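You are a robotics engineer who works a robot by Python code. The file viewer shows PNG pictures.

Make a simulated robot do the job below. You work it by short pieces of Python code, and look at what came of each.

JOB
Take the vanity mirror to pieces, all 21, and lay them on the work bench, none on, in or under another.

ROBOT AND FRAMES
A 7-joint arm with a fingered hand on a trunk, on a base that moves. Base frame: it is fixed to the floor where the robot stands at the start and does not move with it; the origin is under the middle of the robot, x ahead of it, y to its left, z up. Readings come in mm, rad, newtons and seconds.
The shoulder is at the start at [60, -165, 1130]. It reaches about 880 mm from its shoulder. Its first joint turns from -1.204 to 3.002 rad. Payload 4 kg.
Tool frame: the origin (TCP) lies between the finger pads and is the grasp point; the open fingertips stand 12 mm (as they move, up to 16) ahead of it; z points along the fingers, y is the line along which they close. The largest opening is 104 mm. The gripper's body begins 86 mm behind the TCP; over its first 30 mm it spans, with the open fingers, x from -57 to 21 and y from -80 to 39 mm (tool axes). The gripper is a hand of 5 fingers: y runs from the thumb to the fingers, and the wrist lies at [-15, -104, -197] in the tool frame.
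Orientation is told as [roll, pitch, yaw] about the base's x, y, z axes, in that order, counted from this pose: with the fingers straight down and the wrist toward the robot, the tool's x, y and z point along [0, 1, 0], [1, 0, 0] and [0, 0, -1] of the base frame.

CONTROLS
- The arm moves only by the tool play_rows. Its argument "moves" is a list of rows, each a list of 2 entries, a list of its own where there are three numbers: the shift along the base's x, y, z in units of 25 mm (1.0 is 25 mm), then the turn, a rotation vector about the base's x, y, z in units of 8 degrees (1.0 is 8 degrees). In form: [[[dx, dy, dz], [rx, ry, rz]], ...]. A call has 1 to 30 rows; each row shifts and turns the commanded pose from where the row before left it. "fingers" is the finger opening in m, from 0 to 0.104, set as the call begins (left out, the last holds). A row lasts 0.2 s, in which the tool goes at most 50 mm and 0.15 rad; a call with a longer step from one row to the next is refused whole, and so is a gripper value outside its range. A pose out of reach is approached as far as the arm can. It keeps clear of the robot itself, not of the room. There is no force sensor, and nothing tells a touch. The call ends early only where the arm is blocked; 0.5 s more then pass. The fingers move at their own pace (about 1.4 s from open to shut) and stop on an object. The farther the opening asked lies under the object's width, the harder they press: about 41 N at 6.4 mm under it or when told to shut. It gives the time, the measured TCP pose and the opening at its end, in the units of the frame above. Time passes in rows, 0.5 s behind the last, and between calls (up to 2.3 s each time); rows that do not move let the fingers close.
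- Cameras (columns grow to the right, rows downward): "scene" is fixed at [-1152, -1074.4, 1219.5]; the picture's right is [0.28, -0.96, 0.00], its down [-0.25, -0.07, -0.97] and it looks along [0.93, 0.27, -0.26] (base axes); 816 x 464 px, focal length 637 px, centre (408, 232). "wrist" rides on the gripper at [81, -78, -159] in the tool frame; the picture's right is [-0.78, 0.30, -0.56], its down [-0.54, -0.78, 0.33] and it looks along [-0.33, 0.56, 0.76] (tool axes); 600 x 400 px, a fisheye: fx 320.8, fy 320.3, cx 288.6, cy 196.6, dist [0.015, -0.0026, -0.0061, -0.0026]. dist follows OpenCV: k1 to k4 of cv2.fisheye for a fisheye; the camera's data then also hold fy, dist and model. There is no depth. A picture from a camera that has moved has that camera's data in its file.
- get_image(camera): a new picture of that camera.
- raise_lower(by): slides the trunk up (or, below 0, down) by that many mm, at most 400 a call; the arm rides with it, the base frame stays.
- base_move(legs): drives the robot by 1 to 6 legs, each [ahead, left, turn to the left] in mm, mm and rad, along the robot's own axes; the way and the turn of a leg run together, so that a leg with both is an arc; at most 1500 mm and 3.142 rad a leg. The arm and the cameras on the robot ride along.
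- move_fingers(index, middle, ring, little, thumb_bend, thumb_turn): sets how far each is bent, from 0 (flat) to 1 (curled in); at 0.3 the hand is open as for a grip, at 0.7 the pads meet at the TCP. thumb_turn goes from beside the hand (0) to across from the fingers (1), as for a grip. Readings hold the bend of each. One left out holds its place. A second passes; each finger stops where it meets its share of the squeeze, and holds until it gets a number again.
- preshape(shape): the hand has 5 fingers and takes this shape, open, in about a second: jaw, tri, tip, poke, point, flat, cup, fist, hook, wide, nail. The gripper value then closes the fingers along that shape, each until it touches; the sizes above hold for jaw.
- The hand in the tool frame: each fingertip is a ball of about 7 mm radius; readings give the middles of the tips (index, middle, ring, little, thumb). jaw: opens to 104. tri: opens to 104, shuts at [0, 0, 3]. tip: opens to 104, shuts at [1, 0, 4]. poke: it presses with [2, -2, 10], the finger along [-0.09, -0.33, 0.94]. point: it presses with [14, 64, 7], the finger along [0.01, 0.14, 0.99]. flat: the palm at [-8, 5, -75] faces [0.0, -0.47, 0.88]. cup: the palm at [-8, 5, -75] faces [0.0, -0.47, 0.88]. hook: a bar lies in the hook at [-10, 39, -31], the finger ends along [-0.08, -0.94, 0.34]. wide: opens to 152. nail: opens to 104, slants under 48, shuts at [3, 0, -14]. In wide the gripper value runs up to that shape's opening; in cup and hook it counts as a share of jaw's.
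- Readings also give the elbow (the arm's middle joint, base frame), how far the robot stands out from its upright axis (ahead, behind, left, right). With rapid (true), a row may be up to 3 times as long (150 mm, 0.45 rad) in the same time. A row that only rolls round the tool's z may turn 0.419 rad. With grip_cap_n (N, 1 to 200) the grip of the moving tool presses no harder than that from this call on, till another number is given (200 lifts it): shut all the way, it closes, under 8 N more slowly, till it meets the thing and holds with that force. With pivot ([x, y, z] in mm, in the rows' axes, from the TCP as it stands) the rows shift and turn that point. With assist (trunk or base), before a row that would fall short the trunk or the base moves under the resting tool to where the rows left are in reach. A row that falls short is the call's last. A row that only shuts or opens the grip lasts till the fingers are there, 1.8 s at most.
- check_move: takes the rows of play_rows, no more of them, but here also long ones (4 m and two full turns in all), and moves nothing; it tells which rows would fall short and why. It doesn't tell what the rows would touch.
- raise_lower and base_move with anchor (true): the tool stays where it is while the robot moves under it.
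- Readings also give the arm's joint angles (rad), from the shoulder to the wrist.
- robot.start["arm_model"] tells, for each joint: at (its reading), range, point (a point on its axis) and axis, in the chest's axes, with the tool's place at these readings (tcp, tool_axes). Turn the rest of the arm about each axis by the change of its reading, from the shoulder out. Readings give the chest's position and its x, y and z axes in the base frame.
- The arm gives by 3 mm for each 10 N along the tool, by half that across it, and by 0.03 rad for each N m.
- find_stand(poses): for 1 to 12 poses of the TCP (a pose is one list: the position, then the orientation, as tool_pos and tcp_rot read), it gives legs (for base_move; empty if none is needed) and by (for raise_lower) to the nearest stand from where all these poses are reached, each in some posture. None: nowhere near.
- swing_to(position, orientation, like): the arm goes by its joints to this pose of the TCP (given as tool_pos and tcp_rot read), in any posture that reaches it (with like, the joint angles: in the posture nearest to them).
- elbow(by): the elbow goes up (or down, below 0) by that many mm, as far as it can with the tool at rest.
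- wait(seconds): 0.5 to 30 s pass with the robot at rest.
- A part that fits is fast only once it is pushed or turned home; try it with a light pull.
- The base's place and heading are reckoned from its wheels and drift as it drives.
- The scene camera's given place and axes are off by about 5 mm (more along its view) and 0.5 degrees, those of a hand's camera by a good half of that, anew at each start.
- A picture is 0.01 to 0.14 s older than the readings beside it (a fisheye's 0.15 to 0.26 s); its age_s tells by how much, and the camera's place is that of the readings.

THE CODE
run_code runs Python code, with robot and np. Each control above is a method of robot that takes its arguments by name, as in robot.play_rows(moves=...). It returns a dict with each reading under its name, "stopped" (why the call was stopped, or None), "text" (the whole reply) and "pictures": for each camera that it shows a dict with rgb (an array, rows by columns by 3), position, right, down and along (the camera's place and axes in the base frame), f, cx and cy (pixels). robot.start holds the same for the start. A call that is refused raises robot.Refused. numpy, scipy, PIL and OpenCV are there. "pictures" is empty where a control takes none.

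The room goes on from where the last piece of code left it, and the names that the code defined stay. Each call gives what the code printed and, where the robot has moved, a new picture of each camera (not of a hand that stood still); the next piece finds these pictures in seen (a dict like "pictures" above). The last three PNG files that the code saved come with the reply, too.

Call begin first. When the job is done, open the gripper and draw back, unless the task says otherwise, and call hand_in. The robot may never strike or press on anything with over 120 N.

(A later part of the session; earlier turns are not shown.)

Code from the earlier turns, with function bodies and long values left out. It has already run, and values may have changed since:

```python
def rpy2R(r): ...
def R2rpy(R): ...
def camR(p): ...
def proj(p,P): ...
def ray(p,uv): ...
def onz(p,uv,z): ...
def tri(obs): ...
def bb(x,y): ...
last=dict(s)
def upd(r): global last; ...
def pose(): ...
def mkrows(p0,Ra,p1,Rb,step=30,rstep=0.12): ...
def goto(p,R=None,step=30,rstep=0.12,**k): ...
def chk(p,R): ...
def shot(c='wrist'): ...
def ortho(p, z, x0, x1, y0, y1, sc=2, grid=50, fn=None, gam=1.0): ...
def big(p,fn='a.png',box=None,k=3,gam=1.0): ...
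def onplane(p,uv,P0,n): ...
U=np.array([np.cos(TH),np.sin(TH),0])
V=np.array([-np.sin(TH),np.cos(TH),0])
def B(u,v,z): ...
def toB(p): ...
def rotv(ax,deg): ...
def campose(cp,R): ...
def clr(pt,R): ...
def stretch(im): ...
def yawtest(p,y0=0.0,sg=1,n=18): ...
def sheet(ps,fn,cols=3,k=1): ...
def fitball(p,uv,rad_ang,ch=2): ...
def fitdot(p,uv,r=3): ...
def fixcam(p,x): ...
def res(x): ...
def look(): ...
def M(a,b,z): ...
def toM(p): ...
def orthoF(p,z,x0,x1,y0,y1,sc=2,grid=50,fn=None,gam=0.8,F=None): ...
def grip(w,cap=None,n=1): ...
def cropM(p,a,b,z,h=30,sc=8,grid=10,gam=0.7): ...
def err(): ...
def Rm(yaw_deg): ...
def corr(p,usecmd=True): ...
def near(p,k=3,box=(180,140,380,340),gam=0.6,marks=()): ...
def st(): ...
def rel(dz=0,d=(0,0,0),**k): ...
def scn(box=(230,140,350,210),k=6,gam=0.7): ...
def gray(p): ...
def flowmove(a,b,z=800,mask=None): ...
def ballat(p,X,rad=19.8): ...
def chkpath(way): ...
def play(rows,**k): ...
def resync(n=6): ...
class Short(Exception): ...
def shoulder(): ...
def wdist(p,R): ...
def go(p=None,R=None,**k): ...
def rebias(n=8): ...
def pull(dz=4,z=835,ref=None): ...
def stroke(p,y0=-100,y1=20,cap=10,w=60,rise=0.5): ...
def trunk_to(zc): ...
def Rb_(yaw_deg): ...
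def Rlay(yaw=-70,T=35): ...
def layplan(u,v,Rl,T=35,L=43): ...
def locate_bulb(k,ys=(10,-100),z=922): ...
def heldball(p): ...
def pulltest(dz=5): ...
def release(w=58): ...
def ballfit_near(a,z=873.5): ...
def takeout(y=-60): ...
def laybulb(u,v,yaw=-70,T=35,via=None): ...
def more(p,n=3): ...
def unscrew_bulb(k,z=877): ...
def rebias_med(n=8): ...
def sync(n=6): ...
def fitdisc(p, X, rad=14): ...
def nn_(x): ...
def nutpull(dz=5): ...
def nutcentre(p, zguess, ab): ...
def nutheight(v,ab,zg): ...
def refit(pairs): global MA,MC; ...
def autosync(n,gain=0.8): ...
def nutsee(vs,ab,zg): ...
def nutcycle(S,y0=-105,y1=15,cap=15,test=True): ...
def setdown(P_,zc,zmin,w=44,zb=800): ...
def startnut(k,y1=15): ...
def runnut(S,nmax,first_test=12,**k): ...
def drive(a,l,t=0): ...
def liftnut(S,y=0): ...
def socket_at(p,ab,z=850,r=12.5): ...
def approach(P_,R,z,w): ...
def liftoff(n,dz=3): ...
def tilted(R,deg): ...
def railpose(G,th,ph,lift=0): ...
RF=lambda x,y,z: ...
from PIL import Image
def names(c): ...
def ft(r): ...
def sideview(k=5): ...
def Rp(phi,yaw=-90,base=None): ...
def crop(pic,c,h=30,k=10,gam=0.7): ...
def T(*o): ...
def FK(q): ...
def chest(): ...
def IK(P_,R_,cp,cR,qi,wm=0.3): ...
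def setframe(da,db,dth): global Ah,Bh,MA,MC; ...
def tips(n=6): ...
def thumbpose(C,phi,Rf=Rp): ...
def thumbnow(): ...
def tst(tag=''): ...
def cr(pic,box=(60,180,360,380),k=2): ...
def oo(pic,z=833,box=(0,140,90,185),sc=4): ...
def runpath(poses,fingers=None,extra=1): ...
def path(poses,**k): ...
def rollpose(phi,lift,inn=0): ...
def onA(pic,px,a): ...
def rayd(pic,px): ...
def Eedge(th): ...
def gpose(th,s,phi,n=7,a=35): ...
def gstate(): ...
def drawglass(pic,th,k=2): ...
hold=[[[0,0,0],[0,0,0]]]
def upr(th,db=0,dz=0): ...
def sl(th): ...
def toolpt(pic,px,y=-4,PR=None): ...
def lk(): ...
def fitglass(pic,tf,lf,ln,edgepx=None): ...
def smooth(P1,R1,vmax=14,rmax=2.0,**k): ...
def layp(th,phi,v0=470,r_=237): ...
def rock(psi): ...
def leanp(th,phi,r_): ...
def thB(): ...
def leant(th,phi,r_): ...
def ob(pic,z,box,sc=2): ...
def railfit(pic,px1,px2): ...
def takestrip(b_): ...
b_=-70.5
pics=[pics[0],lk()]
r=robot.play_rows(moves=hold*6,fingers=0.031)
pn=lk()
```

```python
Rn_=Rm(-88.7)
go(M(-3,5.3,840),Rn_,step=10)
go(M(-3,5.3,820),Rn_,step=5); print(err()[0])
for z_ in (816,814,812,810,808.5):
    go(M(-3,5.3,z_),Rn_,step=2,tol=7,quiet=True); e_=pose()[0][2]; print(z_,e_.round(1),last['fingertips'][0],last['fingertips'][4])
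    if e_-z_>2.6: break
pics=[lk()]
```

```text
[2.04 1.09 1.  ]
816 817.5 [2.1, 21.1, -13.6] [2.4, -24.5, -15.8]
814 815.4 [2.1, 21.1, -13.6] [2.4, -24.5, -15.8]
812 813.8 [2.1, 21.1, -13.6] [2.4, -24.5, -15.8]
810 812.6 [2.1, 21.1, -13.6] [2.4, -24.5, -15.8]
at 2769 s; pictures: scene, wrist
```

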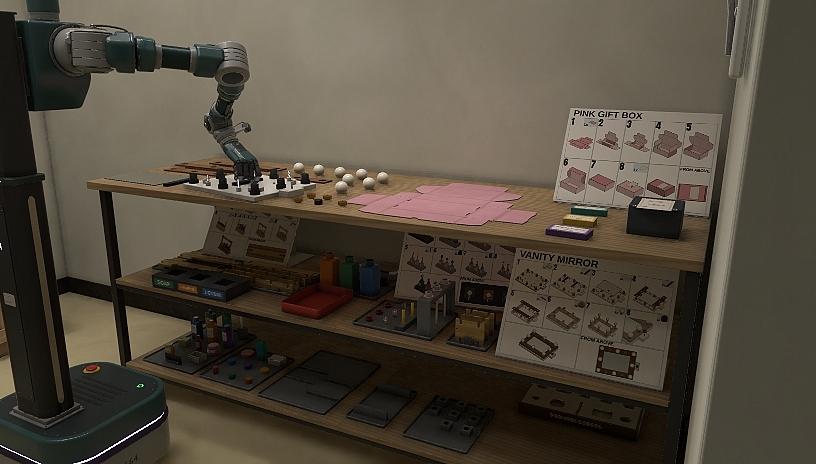

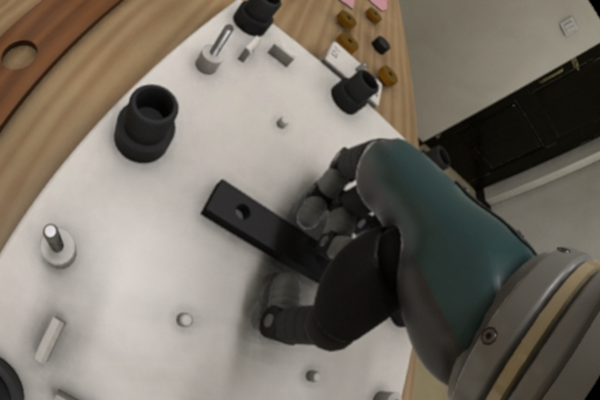

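```python
go(M(-3,5.3,808.8),Rn_,step=2,tol=7,quiet=True); print(pose()[0][2].round(1))
r=robot.play_rows(moves=hold*6,fingers=0.0,grip_cap_n=5); upd(r); st()
pics=[lk()]
go(M(-3,5.3,821),Rn_,step=4,tol=7,quiet=True); st(); pics.append(lk())
smooth(M(-3,30,824),Rn_,vmax=10); st()
smooth(M(-3,-15,824),Rn_,vmax=14); st()
r=robot.wait(seconds=4); upd(r); st(); pics.append(lk())
Image.fromarray(np.hstack([cr(p_,box=(180,150,380,350),k=3) for p_ in pics])).save('w2.png')
```

```text
810.0
tcp [ -2.5    7.59 810.  ] err [1.24 1.99 1.2 ] open 16.2 tips [2.7, 14.3, -14.1] [-8.9, -3.8, -53.4] [2.7, -15.4, -15.0]
tcp [ -3.41   5.67 821.9 ] err [-0.26  0.49  0.9 ] open 15.7 tips [2.7, 14.3, -14.1] [-9.1, -2.5, -56.8] [2.7, -15.4, -15.0]
tcp [ -4.44  31.24 824.9 ] err [-0.94  1.65  0.9 ] open 15.7 tips [2.7, 14.3, -14.1] [-9.1, -2.5, -56.8] [2.7, -15.4, -15.0]
tcp [ -3.48 -13.28 825.7 ] err [0.13 1.78 1.7 ] open 16.1 tips [3.7, 14.2, -14.2] [-9.1, -2.5, -56.8] [2.7, -15.4, -15.0]
tcp [ -3.48 -13.28 825.7 ] err [0.13 1.78 1.7 ] open 16.1 tips [3.7, 14.2, -14.2] [-9.1, -2.5, -56.8] [2.7, -15.4, -15.0]
at 2781 s; pictures: scene, wrist, w2.png
```

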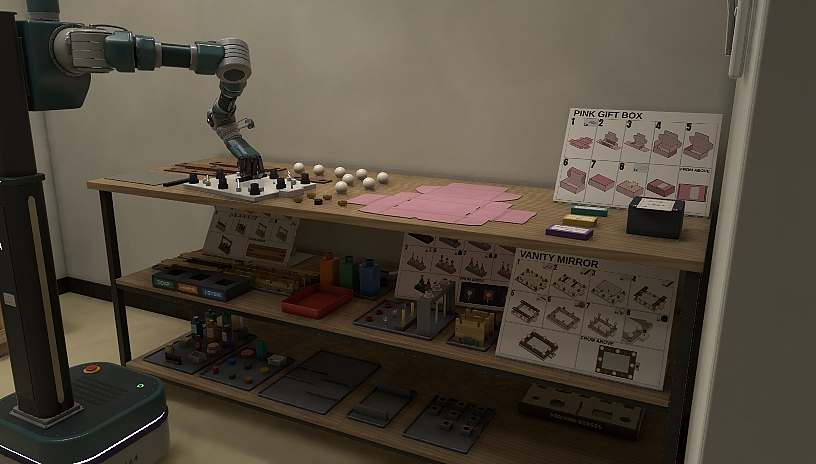

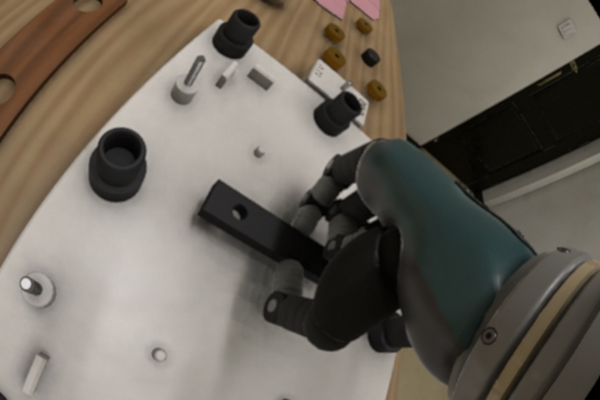

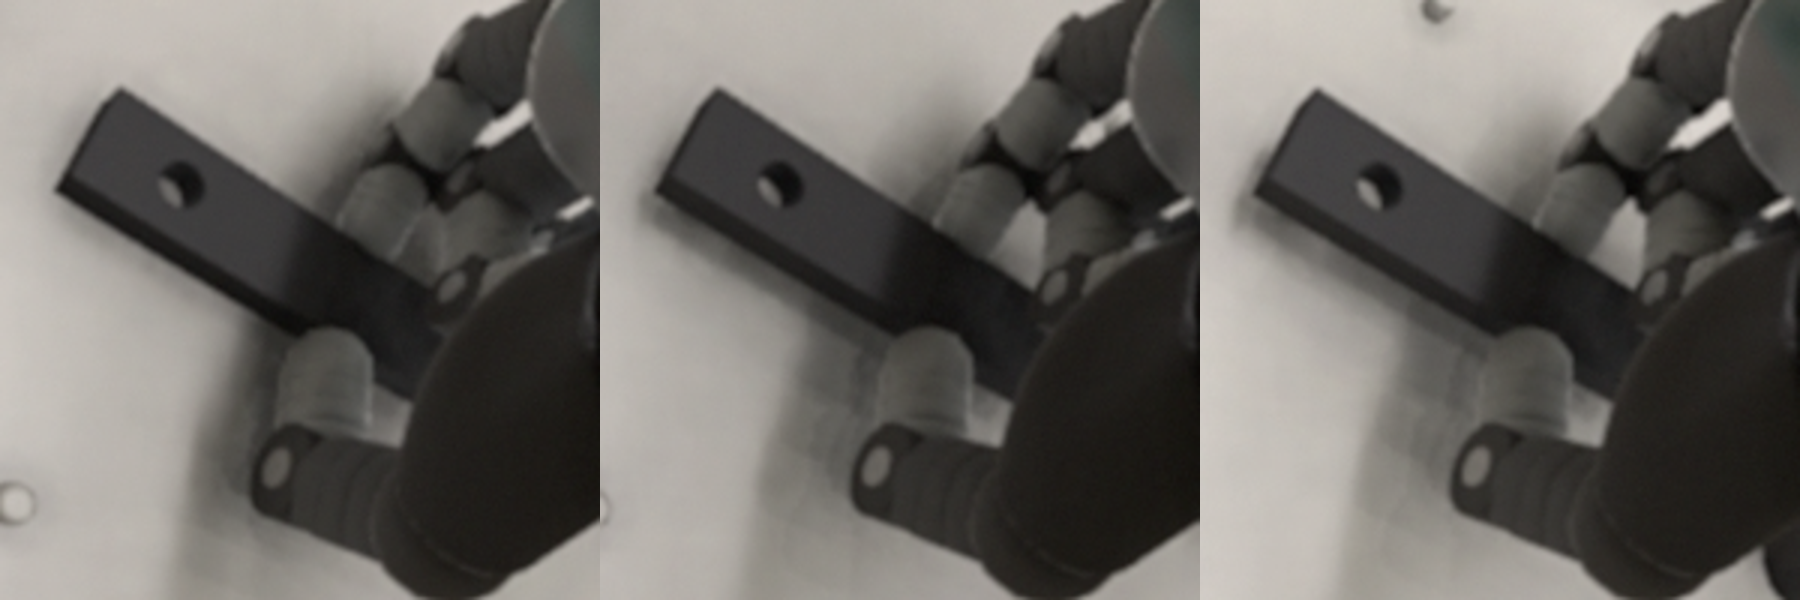

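```python
smooth(M(10,60,828),Rm(-90),vmax=12)
smooth(M(15,75,858),Rm(-90),vmax=8); st()
smooth(M(45,229,858),Rm(-90),vmax=14); st()
smooth(M(45,229,812),Rm(-90),vmax=9); st()
pn=lk()
orthoF(pn,803,560,860,220,440,sc=3,grid=25,fn='o.png',F=B)
```

```text
tcp [ 15.62  76.42 859.1 ] err [1.06 1.13 1.1 ] open 15.9 tips [4.5, 13.6, -13.8] [-9.1, -2.5, -56.8] [3.2, -16.5, -14.6]
tcp [ 46.67 229.65 860.1 ] err [1.79 0.04 2.1 ] open 16.2 tips [2.8, 15.3, -14.9] [-9.1, -2.5, -56.8] [2.9, -15.8, -15.6]
tcp [ 45.51 230.82 813.6 ] err [1.09 1.54 1.6 ] open 16.2 tips [2.8, 15.3, -14.9] [-9.1, -2.5, -56.8] [2.9, -15.8, -15.6]
at 2791 s; pictures: scene, wrist, o.png
```

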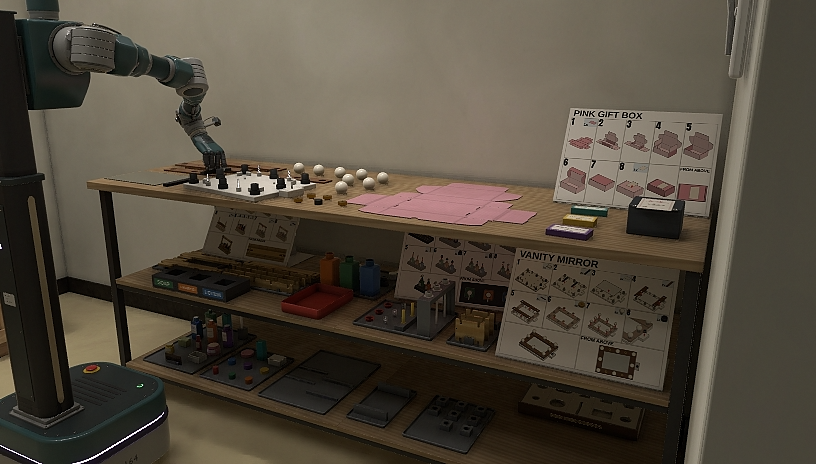

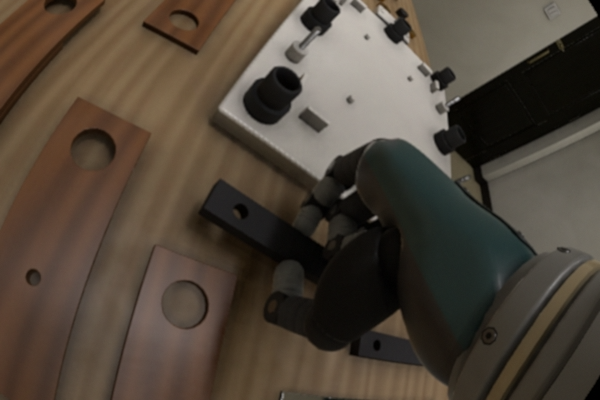

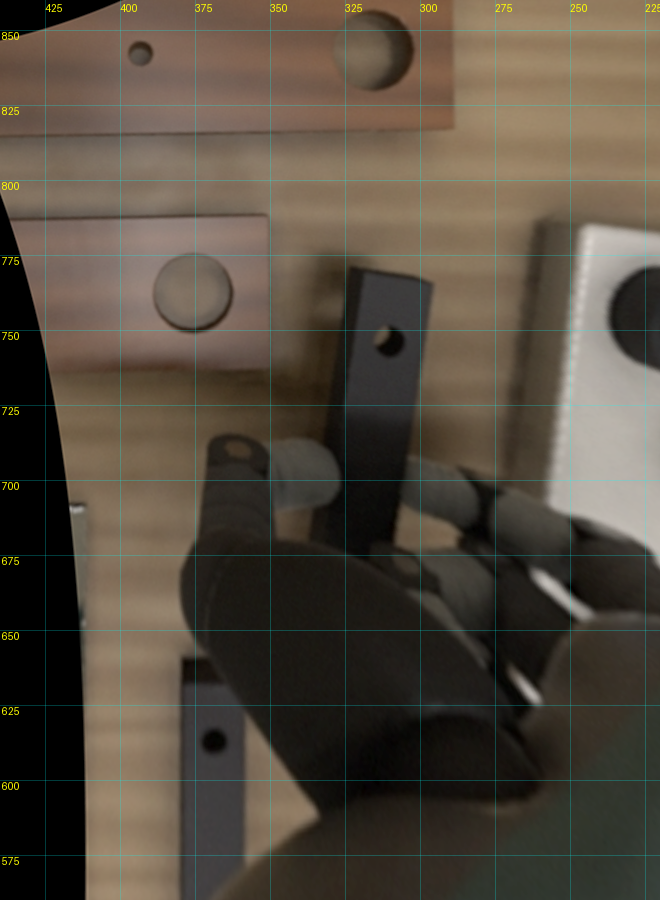

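```python
for z_ in (802,796,793,791,789.5):
    go(M(41,227,z_),Rm(-90),step=3,tol=7,quiet=True); e_=pose()[0][2]; print(z_,e_.round(1),err()[0])
    if e_-z_>2.8: break
r=robot.play_rows(moves=hold*4,fingers=0.027); upd(r); st()
rel(dz=18,step=4); rel(dz=90,step=20)
pn=lk()
orthoF(pn,806,500,880,200,460,sc=2.5,grid=25,fn='o.png',F=B)
```

```text
802 804.3 [ 1.24 -0.03  2.3 ]
796 798.6 [2.24 1.27 2.6 ]
793 795.7 [1.94 0.27 2.7 ]
791 792.5 [1.04 1.17 1.5 ]
789.5 793.0 [1.04 1.47 3.5 ]
tcp [ 42.58 227.74 793.6 ] err [1.74 0.17 4.1 ] open 23.9 tips [3.0, 17.9, -15.4] [-9.6, -4.1, -54.3] [2.8, -19.1, -15.9]
at 2800 s; pictures: scene, wrist, o.png
```

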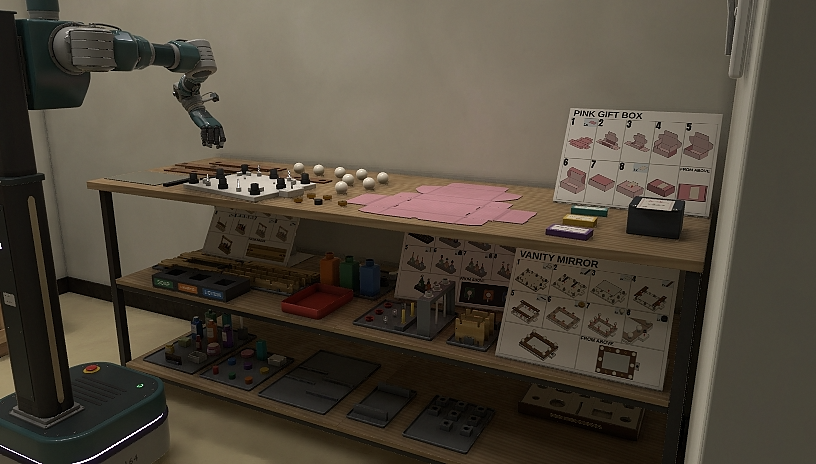

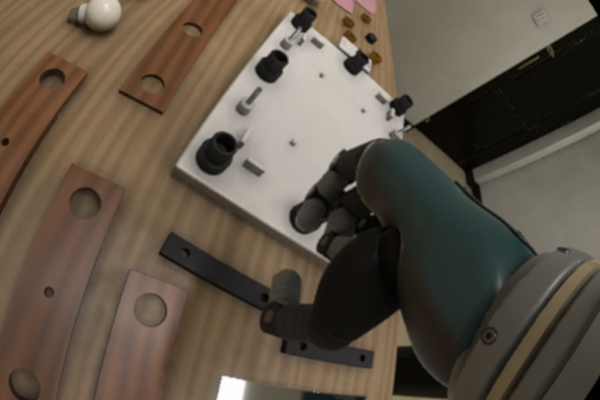

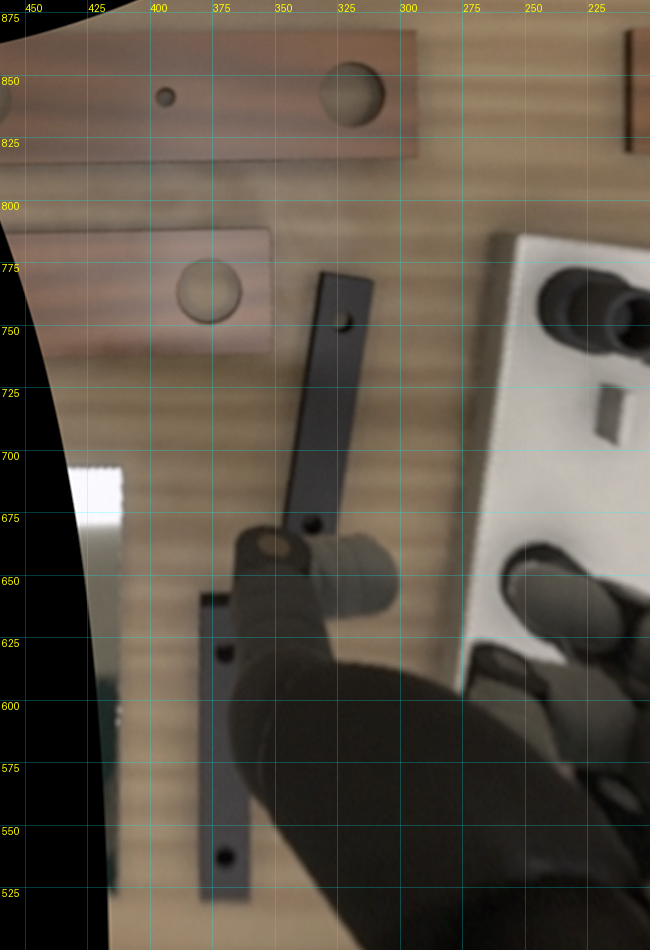

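```python
r=robot.preshape(shape='tri'); upd(r)
r=robot.play_rows(moves=hold*5,fingers=0.042); upd(r)
go(M(-120,-150,930),Rm(-45))
sync(4)
pn=lk()
orthoF(pn,819,430,800,-260,200,sc=2,grid=25,fn='o.png',F=B)
orthoF(pn,800,430,800,-260,200,sc=2,grid=25,fn='o2.png',F=B)
print(toB(M(-130,-171,0)),toB(M(-105,-145,0)),toB(M(-130,171,0)),last['joint angles'])
```

```text
rebias [ 1.89  1.08 -0.43 -0.11 -0.3  -0.2 ]
[484.23 -41.7    0.  ] [512.62 -19.45   0.  ] [532.03 296.95   0.  ] [1.838, 1.635, -2.225, 2.365, -2.517, 1.452, -1.302]
at 2810 s; pictures: scene, wrist, o.png, o2.png
```

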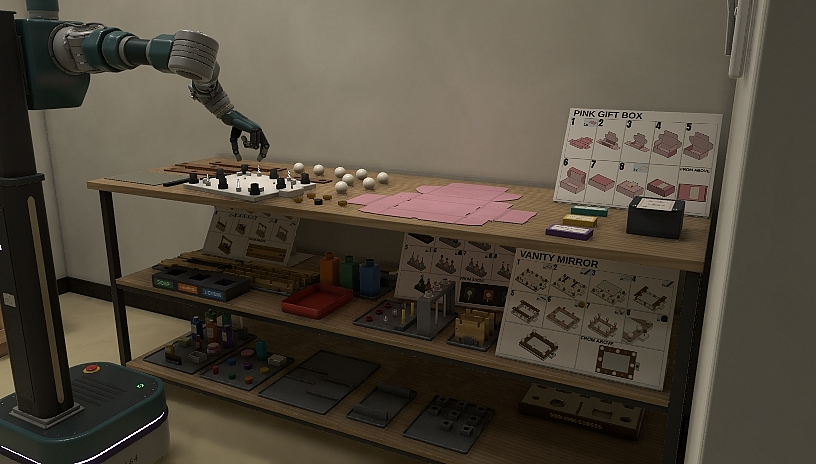

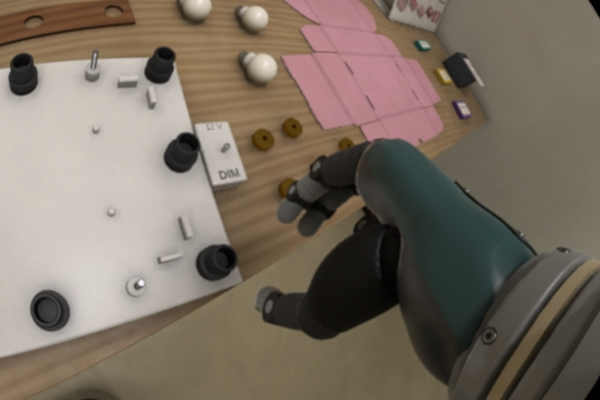

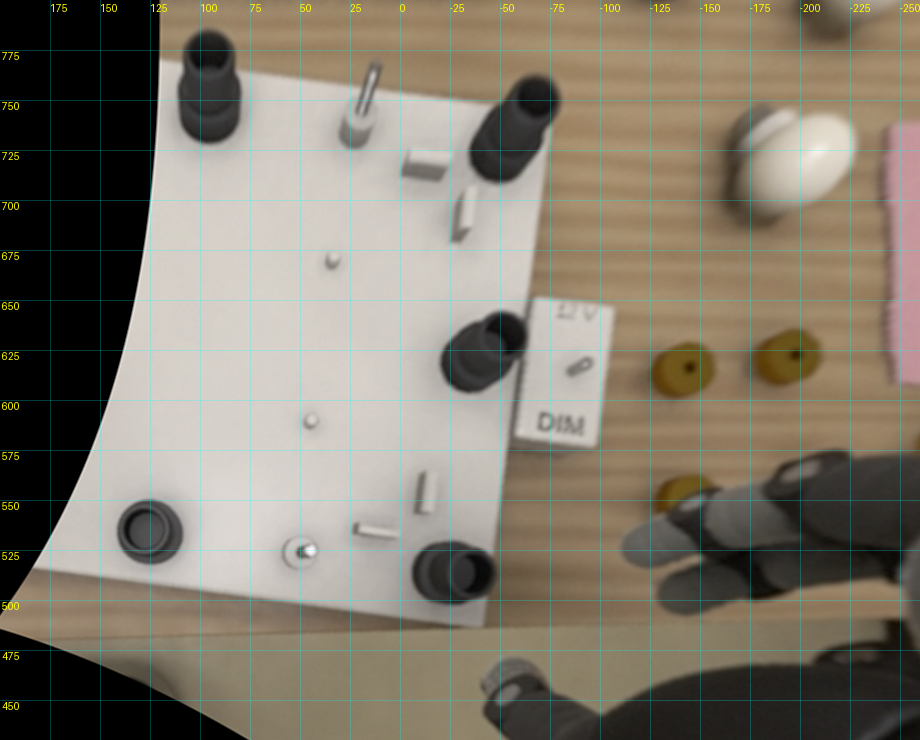

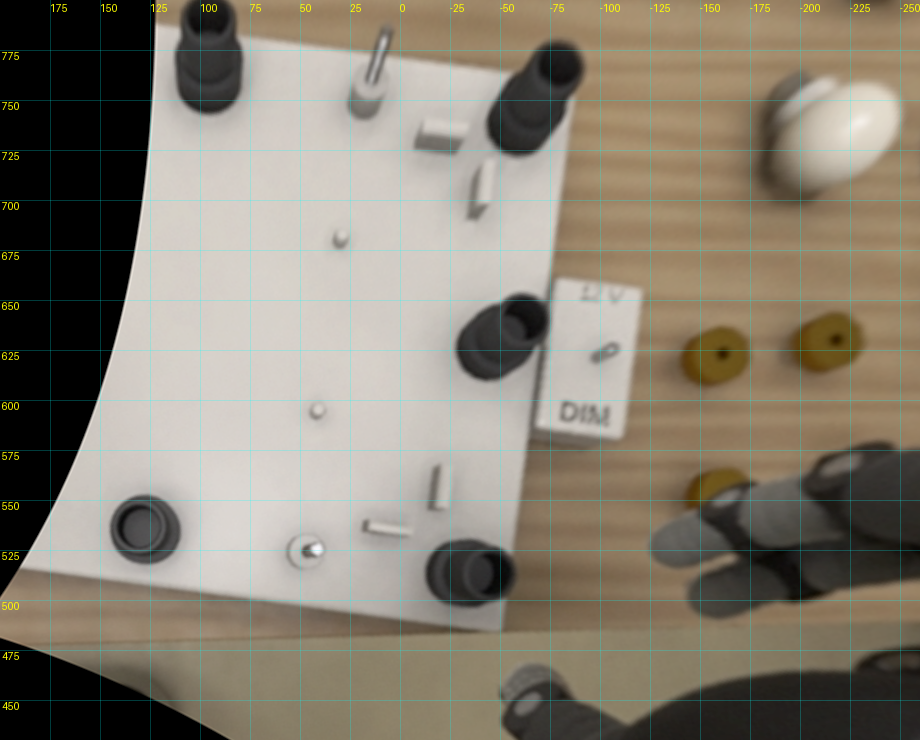

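```python
Rg=Rb_(-20)
go(B(513.5,-19.5,900),Rg)
go(B(513.5,-19.5,875),Rg,step=8); sync(3)
go(B(513.5,-19.5,850.5),Rg,step=5); print(err()[0],last['joint angles'])
r=robot.play_rows(moves=hold*4,fingers=0.005,grip_cap_n=20); upd(r); st()
p1=lk()
go(B(524,-19.5,850.5),Rg,step=2.5,tol=9,quiet=True); st()
go(B(536,-19,850.5),Rg,step=2.5,tol=9,quiet=True); st()
P_=toB(pose()[0]); go(B(P_[0],P_[1],850.5),Rg,step=2.5,tol=9,quiet=True); st()
r=robot.play_rows(moves=hold*4,fingers=0.042); upd(r); st()
rel(dz=25,step=6); rel(dz=70,step=20)
go(B(560,20,960),Rb_(-50))
pn=lk()
orthoF(pn,819,430,880,-260,400,sc=1.6,grid=25,fn='o.png',F=B)
```

```text
rebias [-0.96 -0.    1.73  0.19  0.27  0.19]
[-0.56 -0.5   0.1 ] [1.573, 1.639, -2.253, 2.175, -2.791, 0.822, -1.625]
tcp [-104.37 -145.02  850.5 ] err [-0.26 -0.    0.  ] open 16.6 tips [9.7, 12.7, 4.5] [-7.9, 15.1, 4.1] [0.9, -16.1, 2.4]
tcp [ -98.52 -144.72  849.8 ] err [-4.94  0.44 -0.7 ] open 14.3 tips [9.6, 9.2, 2.5] [-9.8, 13.9, 3.3] [0.8, -17.2, 3.0]
tcp [ -87.57 -142.68  849.4 ] err [-5.79  0.61 -1.1 ] open 14.6 tips [7.8, 6.6, 2.9] [-9.8, 13.8, 2.8] [-0.6, -16.1, 1.3]
tcp [ -88.22 -142.92  849.9 ] err [-0.7 -0.  -0.6] open 15.1 tips [8.2, 8.1, 2.0] [-10.0, 16.4, 2.7] [0.0, -14.8, 1.9]
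tcp [ -87.61 -142.27  849.6 ] err [ 0.1  0.4 -0.9] open 43.0 tips [8.9, 27.8, 3.5] [-8.7, 28.4, 3.6] [-1.8, -29.1, 2.4]
at 2829 s; pictures: scene, wrist, o.png
```

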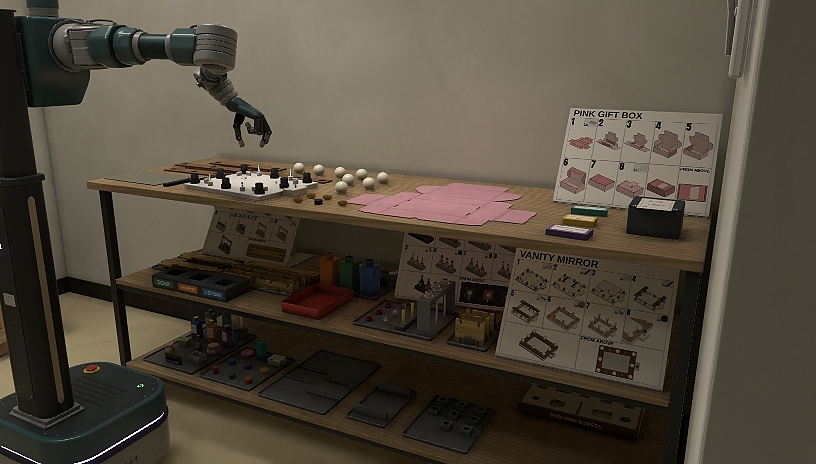

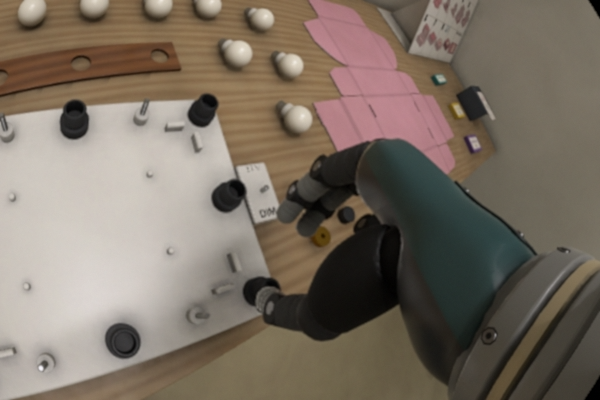

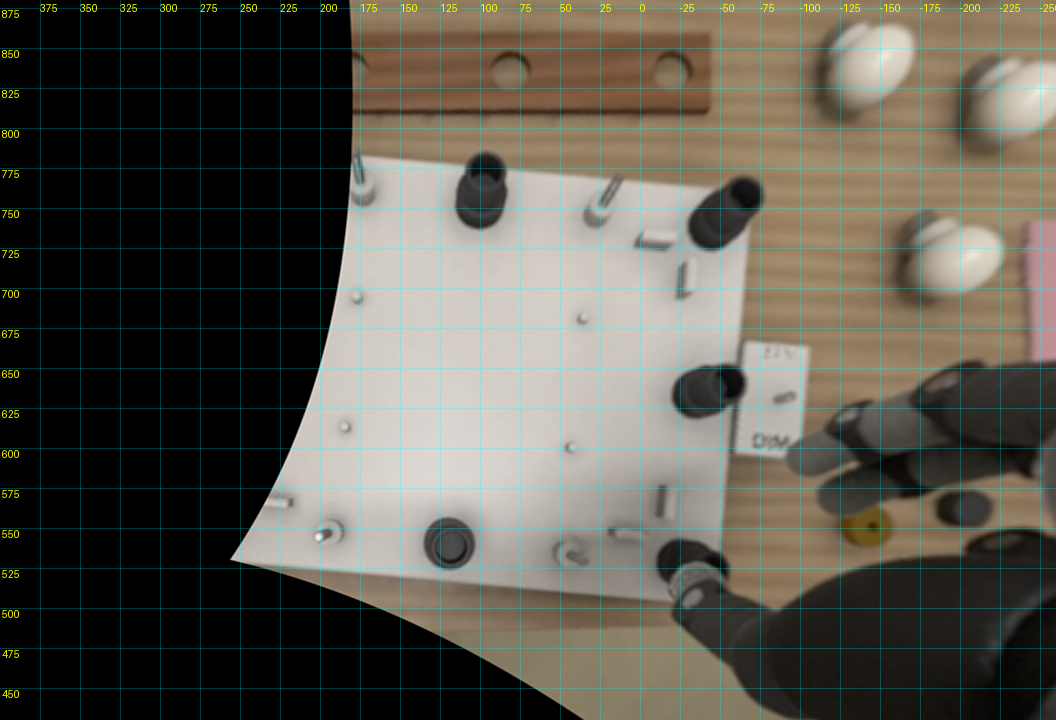

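```python
sv=[]
for (u_,v_,yaw) in ((560,-300,-50),(690,-240,-45),(700,-30,-30),(560,-40,-50),(560,200,-50),(720,190,-30),(700,380,-30),(560,400,-45)):
    try:
        go(B(u_,v_,1040),Rb_(yaw),quiet=True); sv.append(lk())
    except Short as e: print('skip',u_,v_,str(e)[:100])
import cv2
sc=1.5; us=np.arange(1100,440,-1/sc); vs=np.arange(720,-420,-1/sc)
UU,VV=np.meshgrid(us,vs,indexing='ij'); W=B(0,0,808)+UU[...,None]*U+VV[...,None]*V
mask=np.ones((400,600),np.uint8); cv2.fillPoly(mask,[np.array([[240,320],[262,200],[300,145],[380,125],[600,230],[600,400],[330,400],[300,350]])],0)
best=np.full(UU.shape,-1e9); mos=np.zeros(UU.shape+(3,),np.uint8)
for p_ in sv:
    q_=np.array(proj(p_,W.reshape(-1,3)))
    q_=q_.reshape(UU.shape+(-1,))[...,:2].astype(np.float32)
    ok=(q_[...,0]>2)&(q_[...,0]<597)&(q_[...,1]>2)&(q_[...,1]<397)&(cv2.remap(mask,q_[...,0],q_[...,1],cv2.INTER_NEAREST)>0)
    d=W-np.array(p_['position']); ok&=(d@np.array(p_['along']))>0
    s_=np.where(ok,-np.hypot(d[...,0],d[...,1]),-1e9)
    im=cv2.remap(p_['rgb'],q_[...,0],q_[...,1],cv2.INTER_CUBIC); m_=s_>best; mos[m_]=im[m_]; best=np.maximum(best,s_)
Image.fromarray((255*(mos/255.)**0.8).astype(np.uint8)).save('mos.png')
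sheet(sv,'v.png',cols=3,k=1)
```

```text
at 2848 s; pictures: scene, wrist, mos.png, v.png
```

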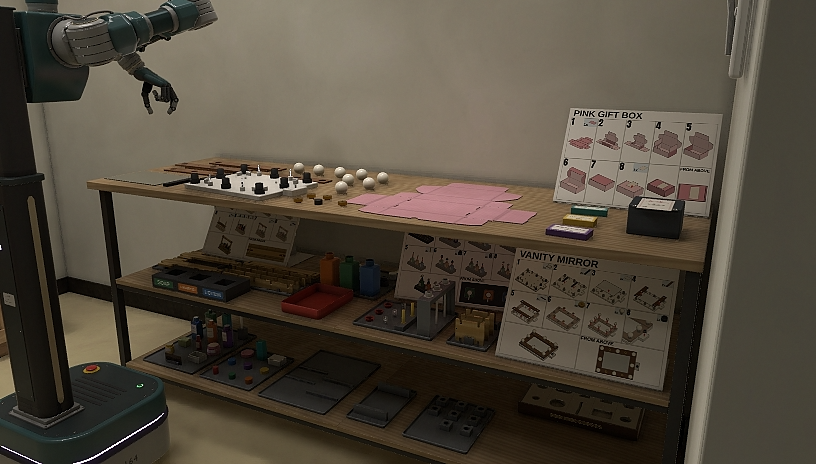

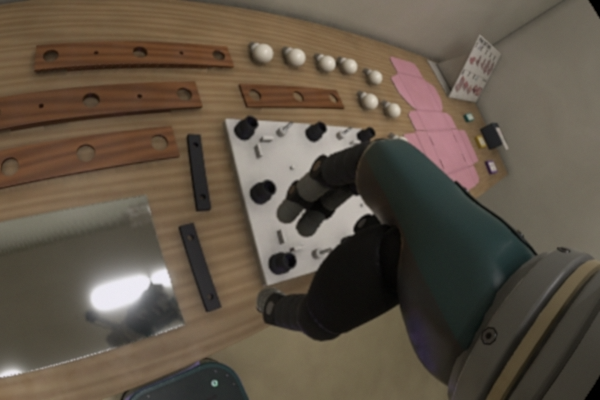

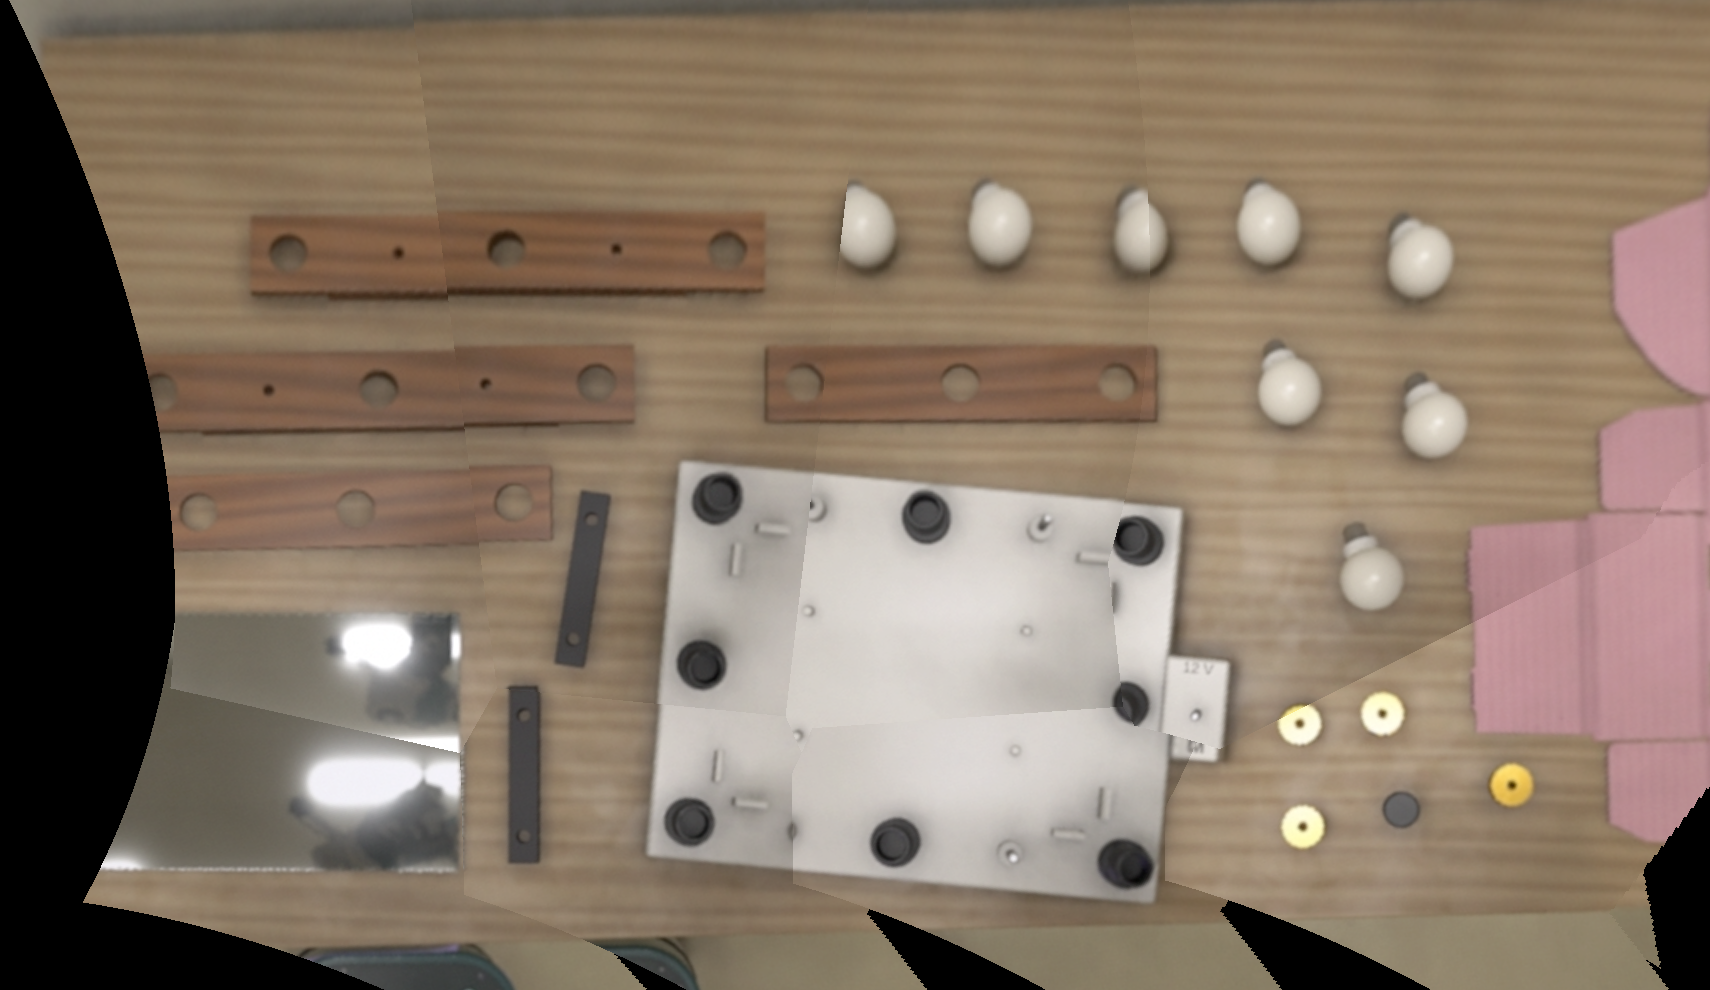

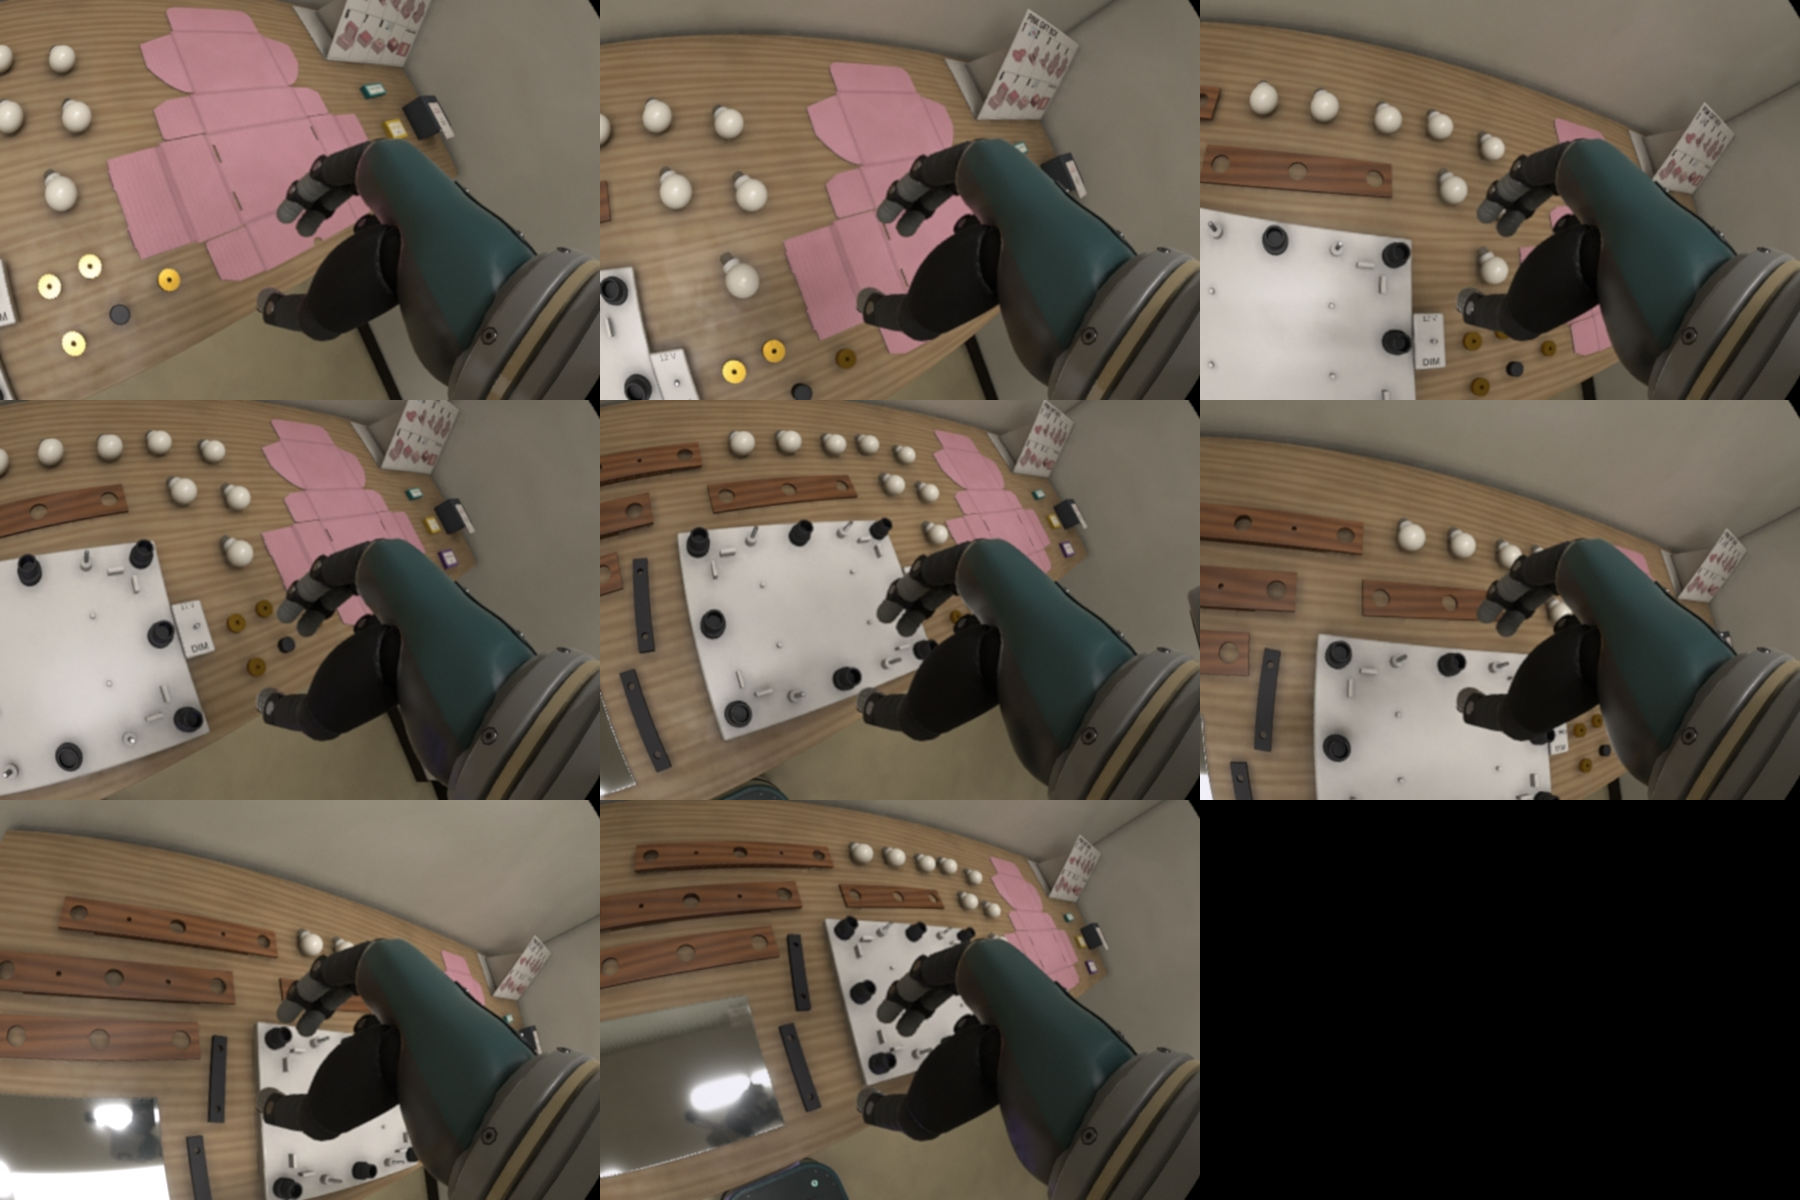

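```python
go(B(560,200,1060),Rb_(-45),quiet=True)
r=robot.preshape(shape='jaw'); upd(r)
r=robot.play_rows(moves=hold*4,fingers=0.104,grip_cap_n=200); upd(r)
drive(-260,0,0)
s1=shot('scene'); w1=lk()
r=robot.wait(seconds=10); upd(r)
s2=shot('scene'); w2=lk()
print(toB(pose()[0]),last['opening'])
d=np.abs(cv2.GaussianBlur(s1['rgb'].astype(float),(0,0),1)-cv2.GaussianBlur(s2['rgb'].astype(float),(0,0),1)).max(2)[145:215,85:400]
print('max diff in parts area',d.max())
o=scn((80,135,420,225),5,0.7); (o if isinstance(o,Image.Image) else Image.fromarray(o)).save('s.png')
```

```text
base [-128.62  357.45] 0.28354831787045315
rebias [ 3.65 -0.45 -1.42  0.1   0.22 -0.07]
[ 305.11  197.26 1060.1 ] 103.8
max diff in parts area 2.9732702022068622
at 2869 s; pictures: scene, wrist, s.png
```

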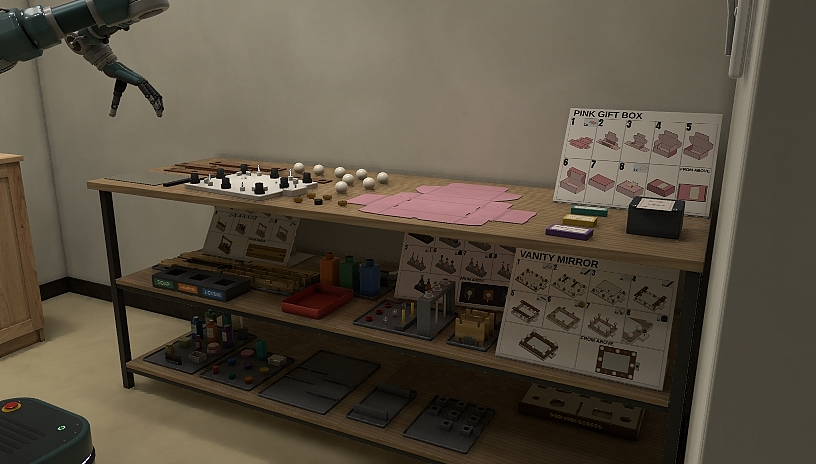

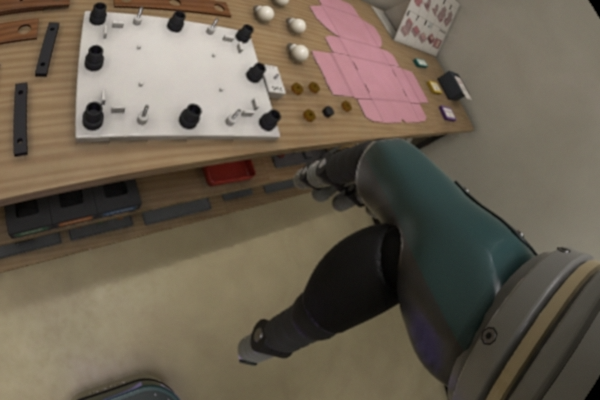

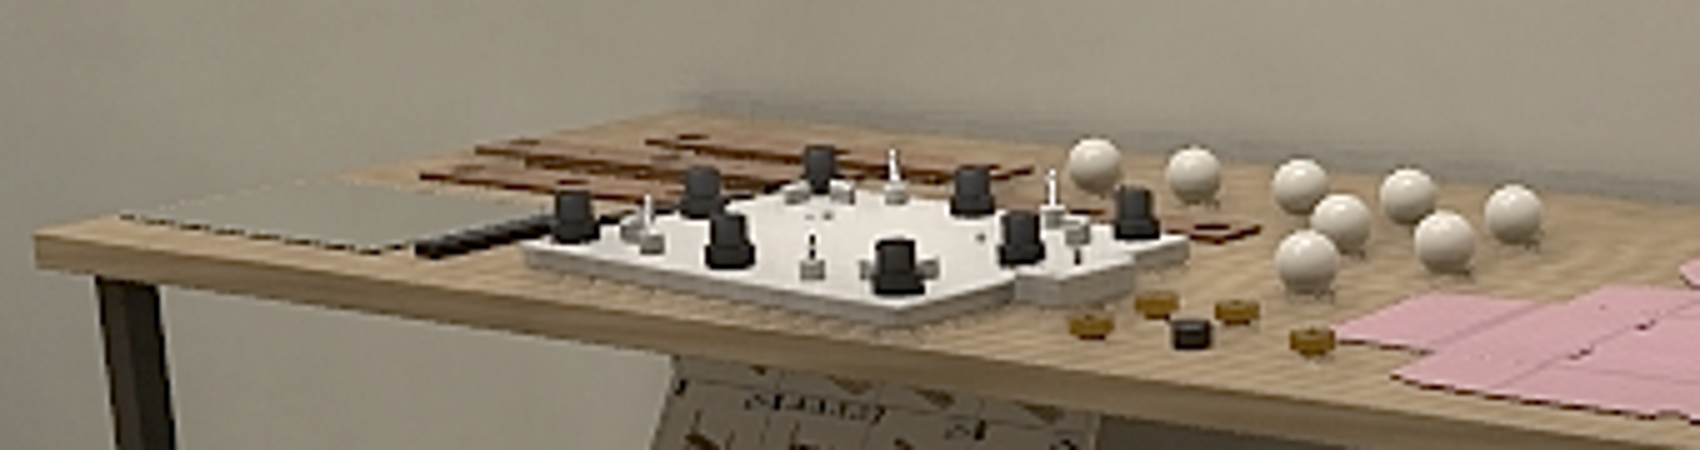

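Request:
hand_in()

```text
Handed in.
```

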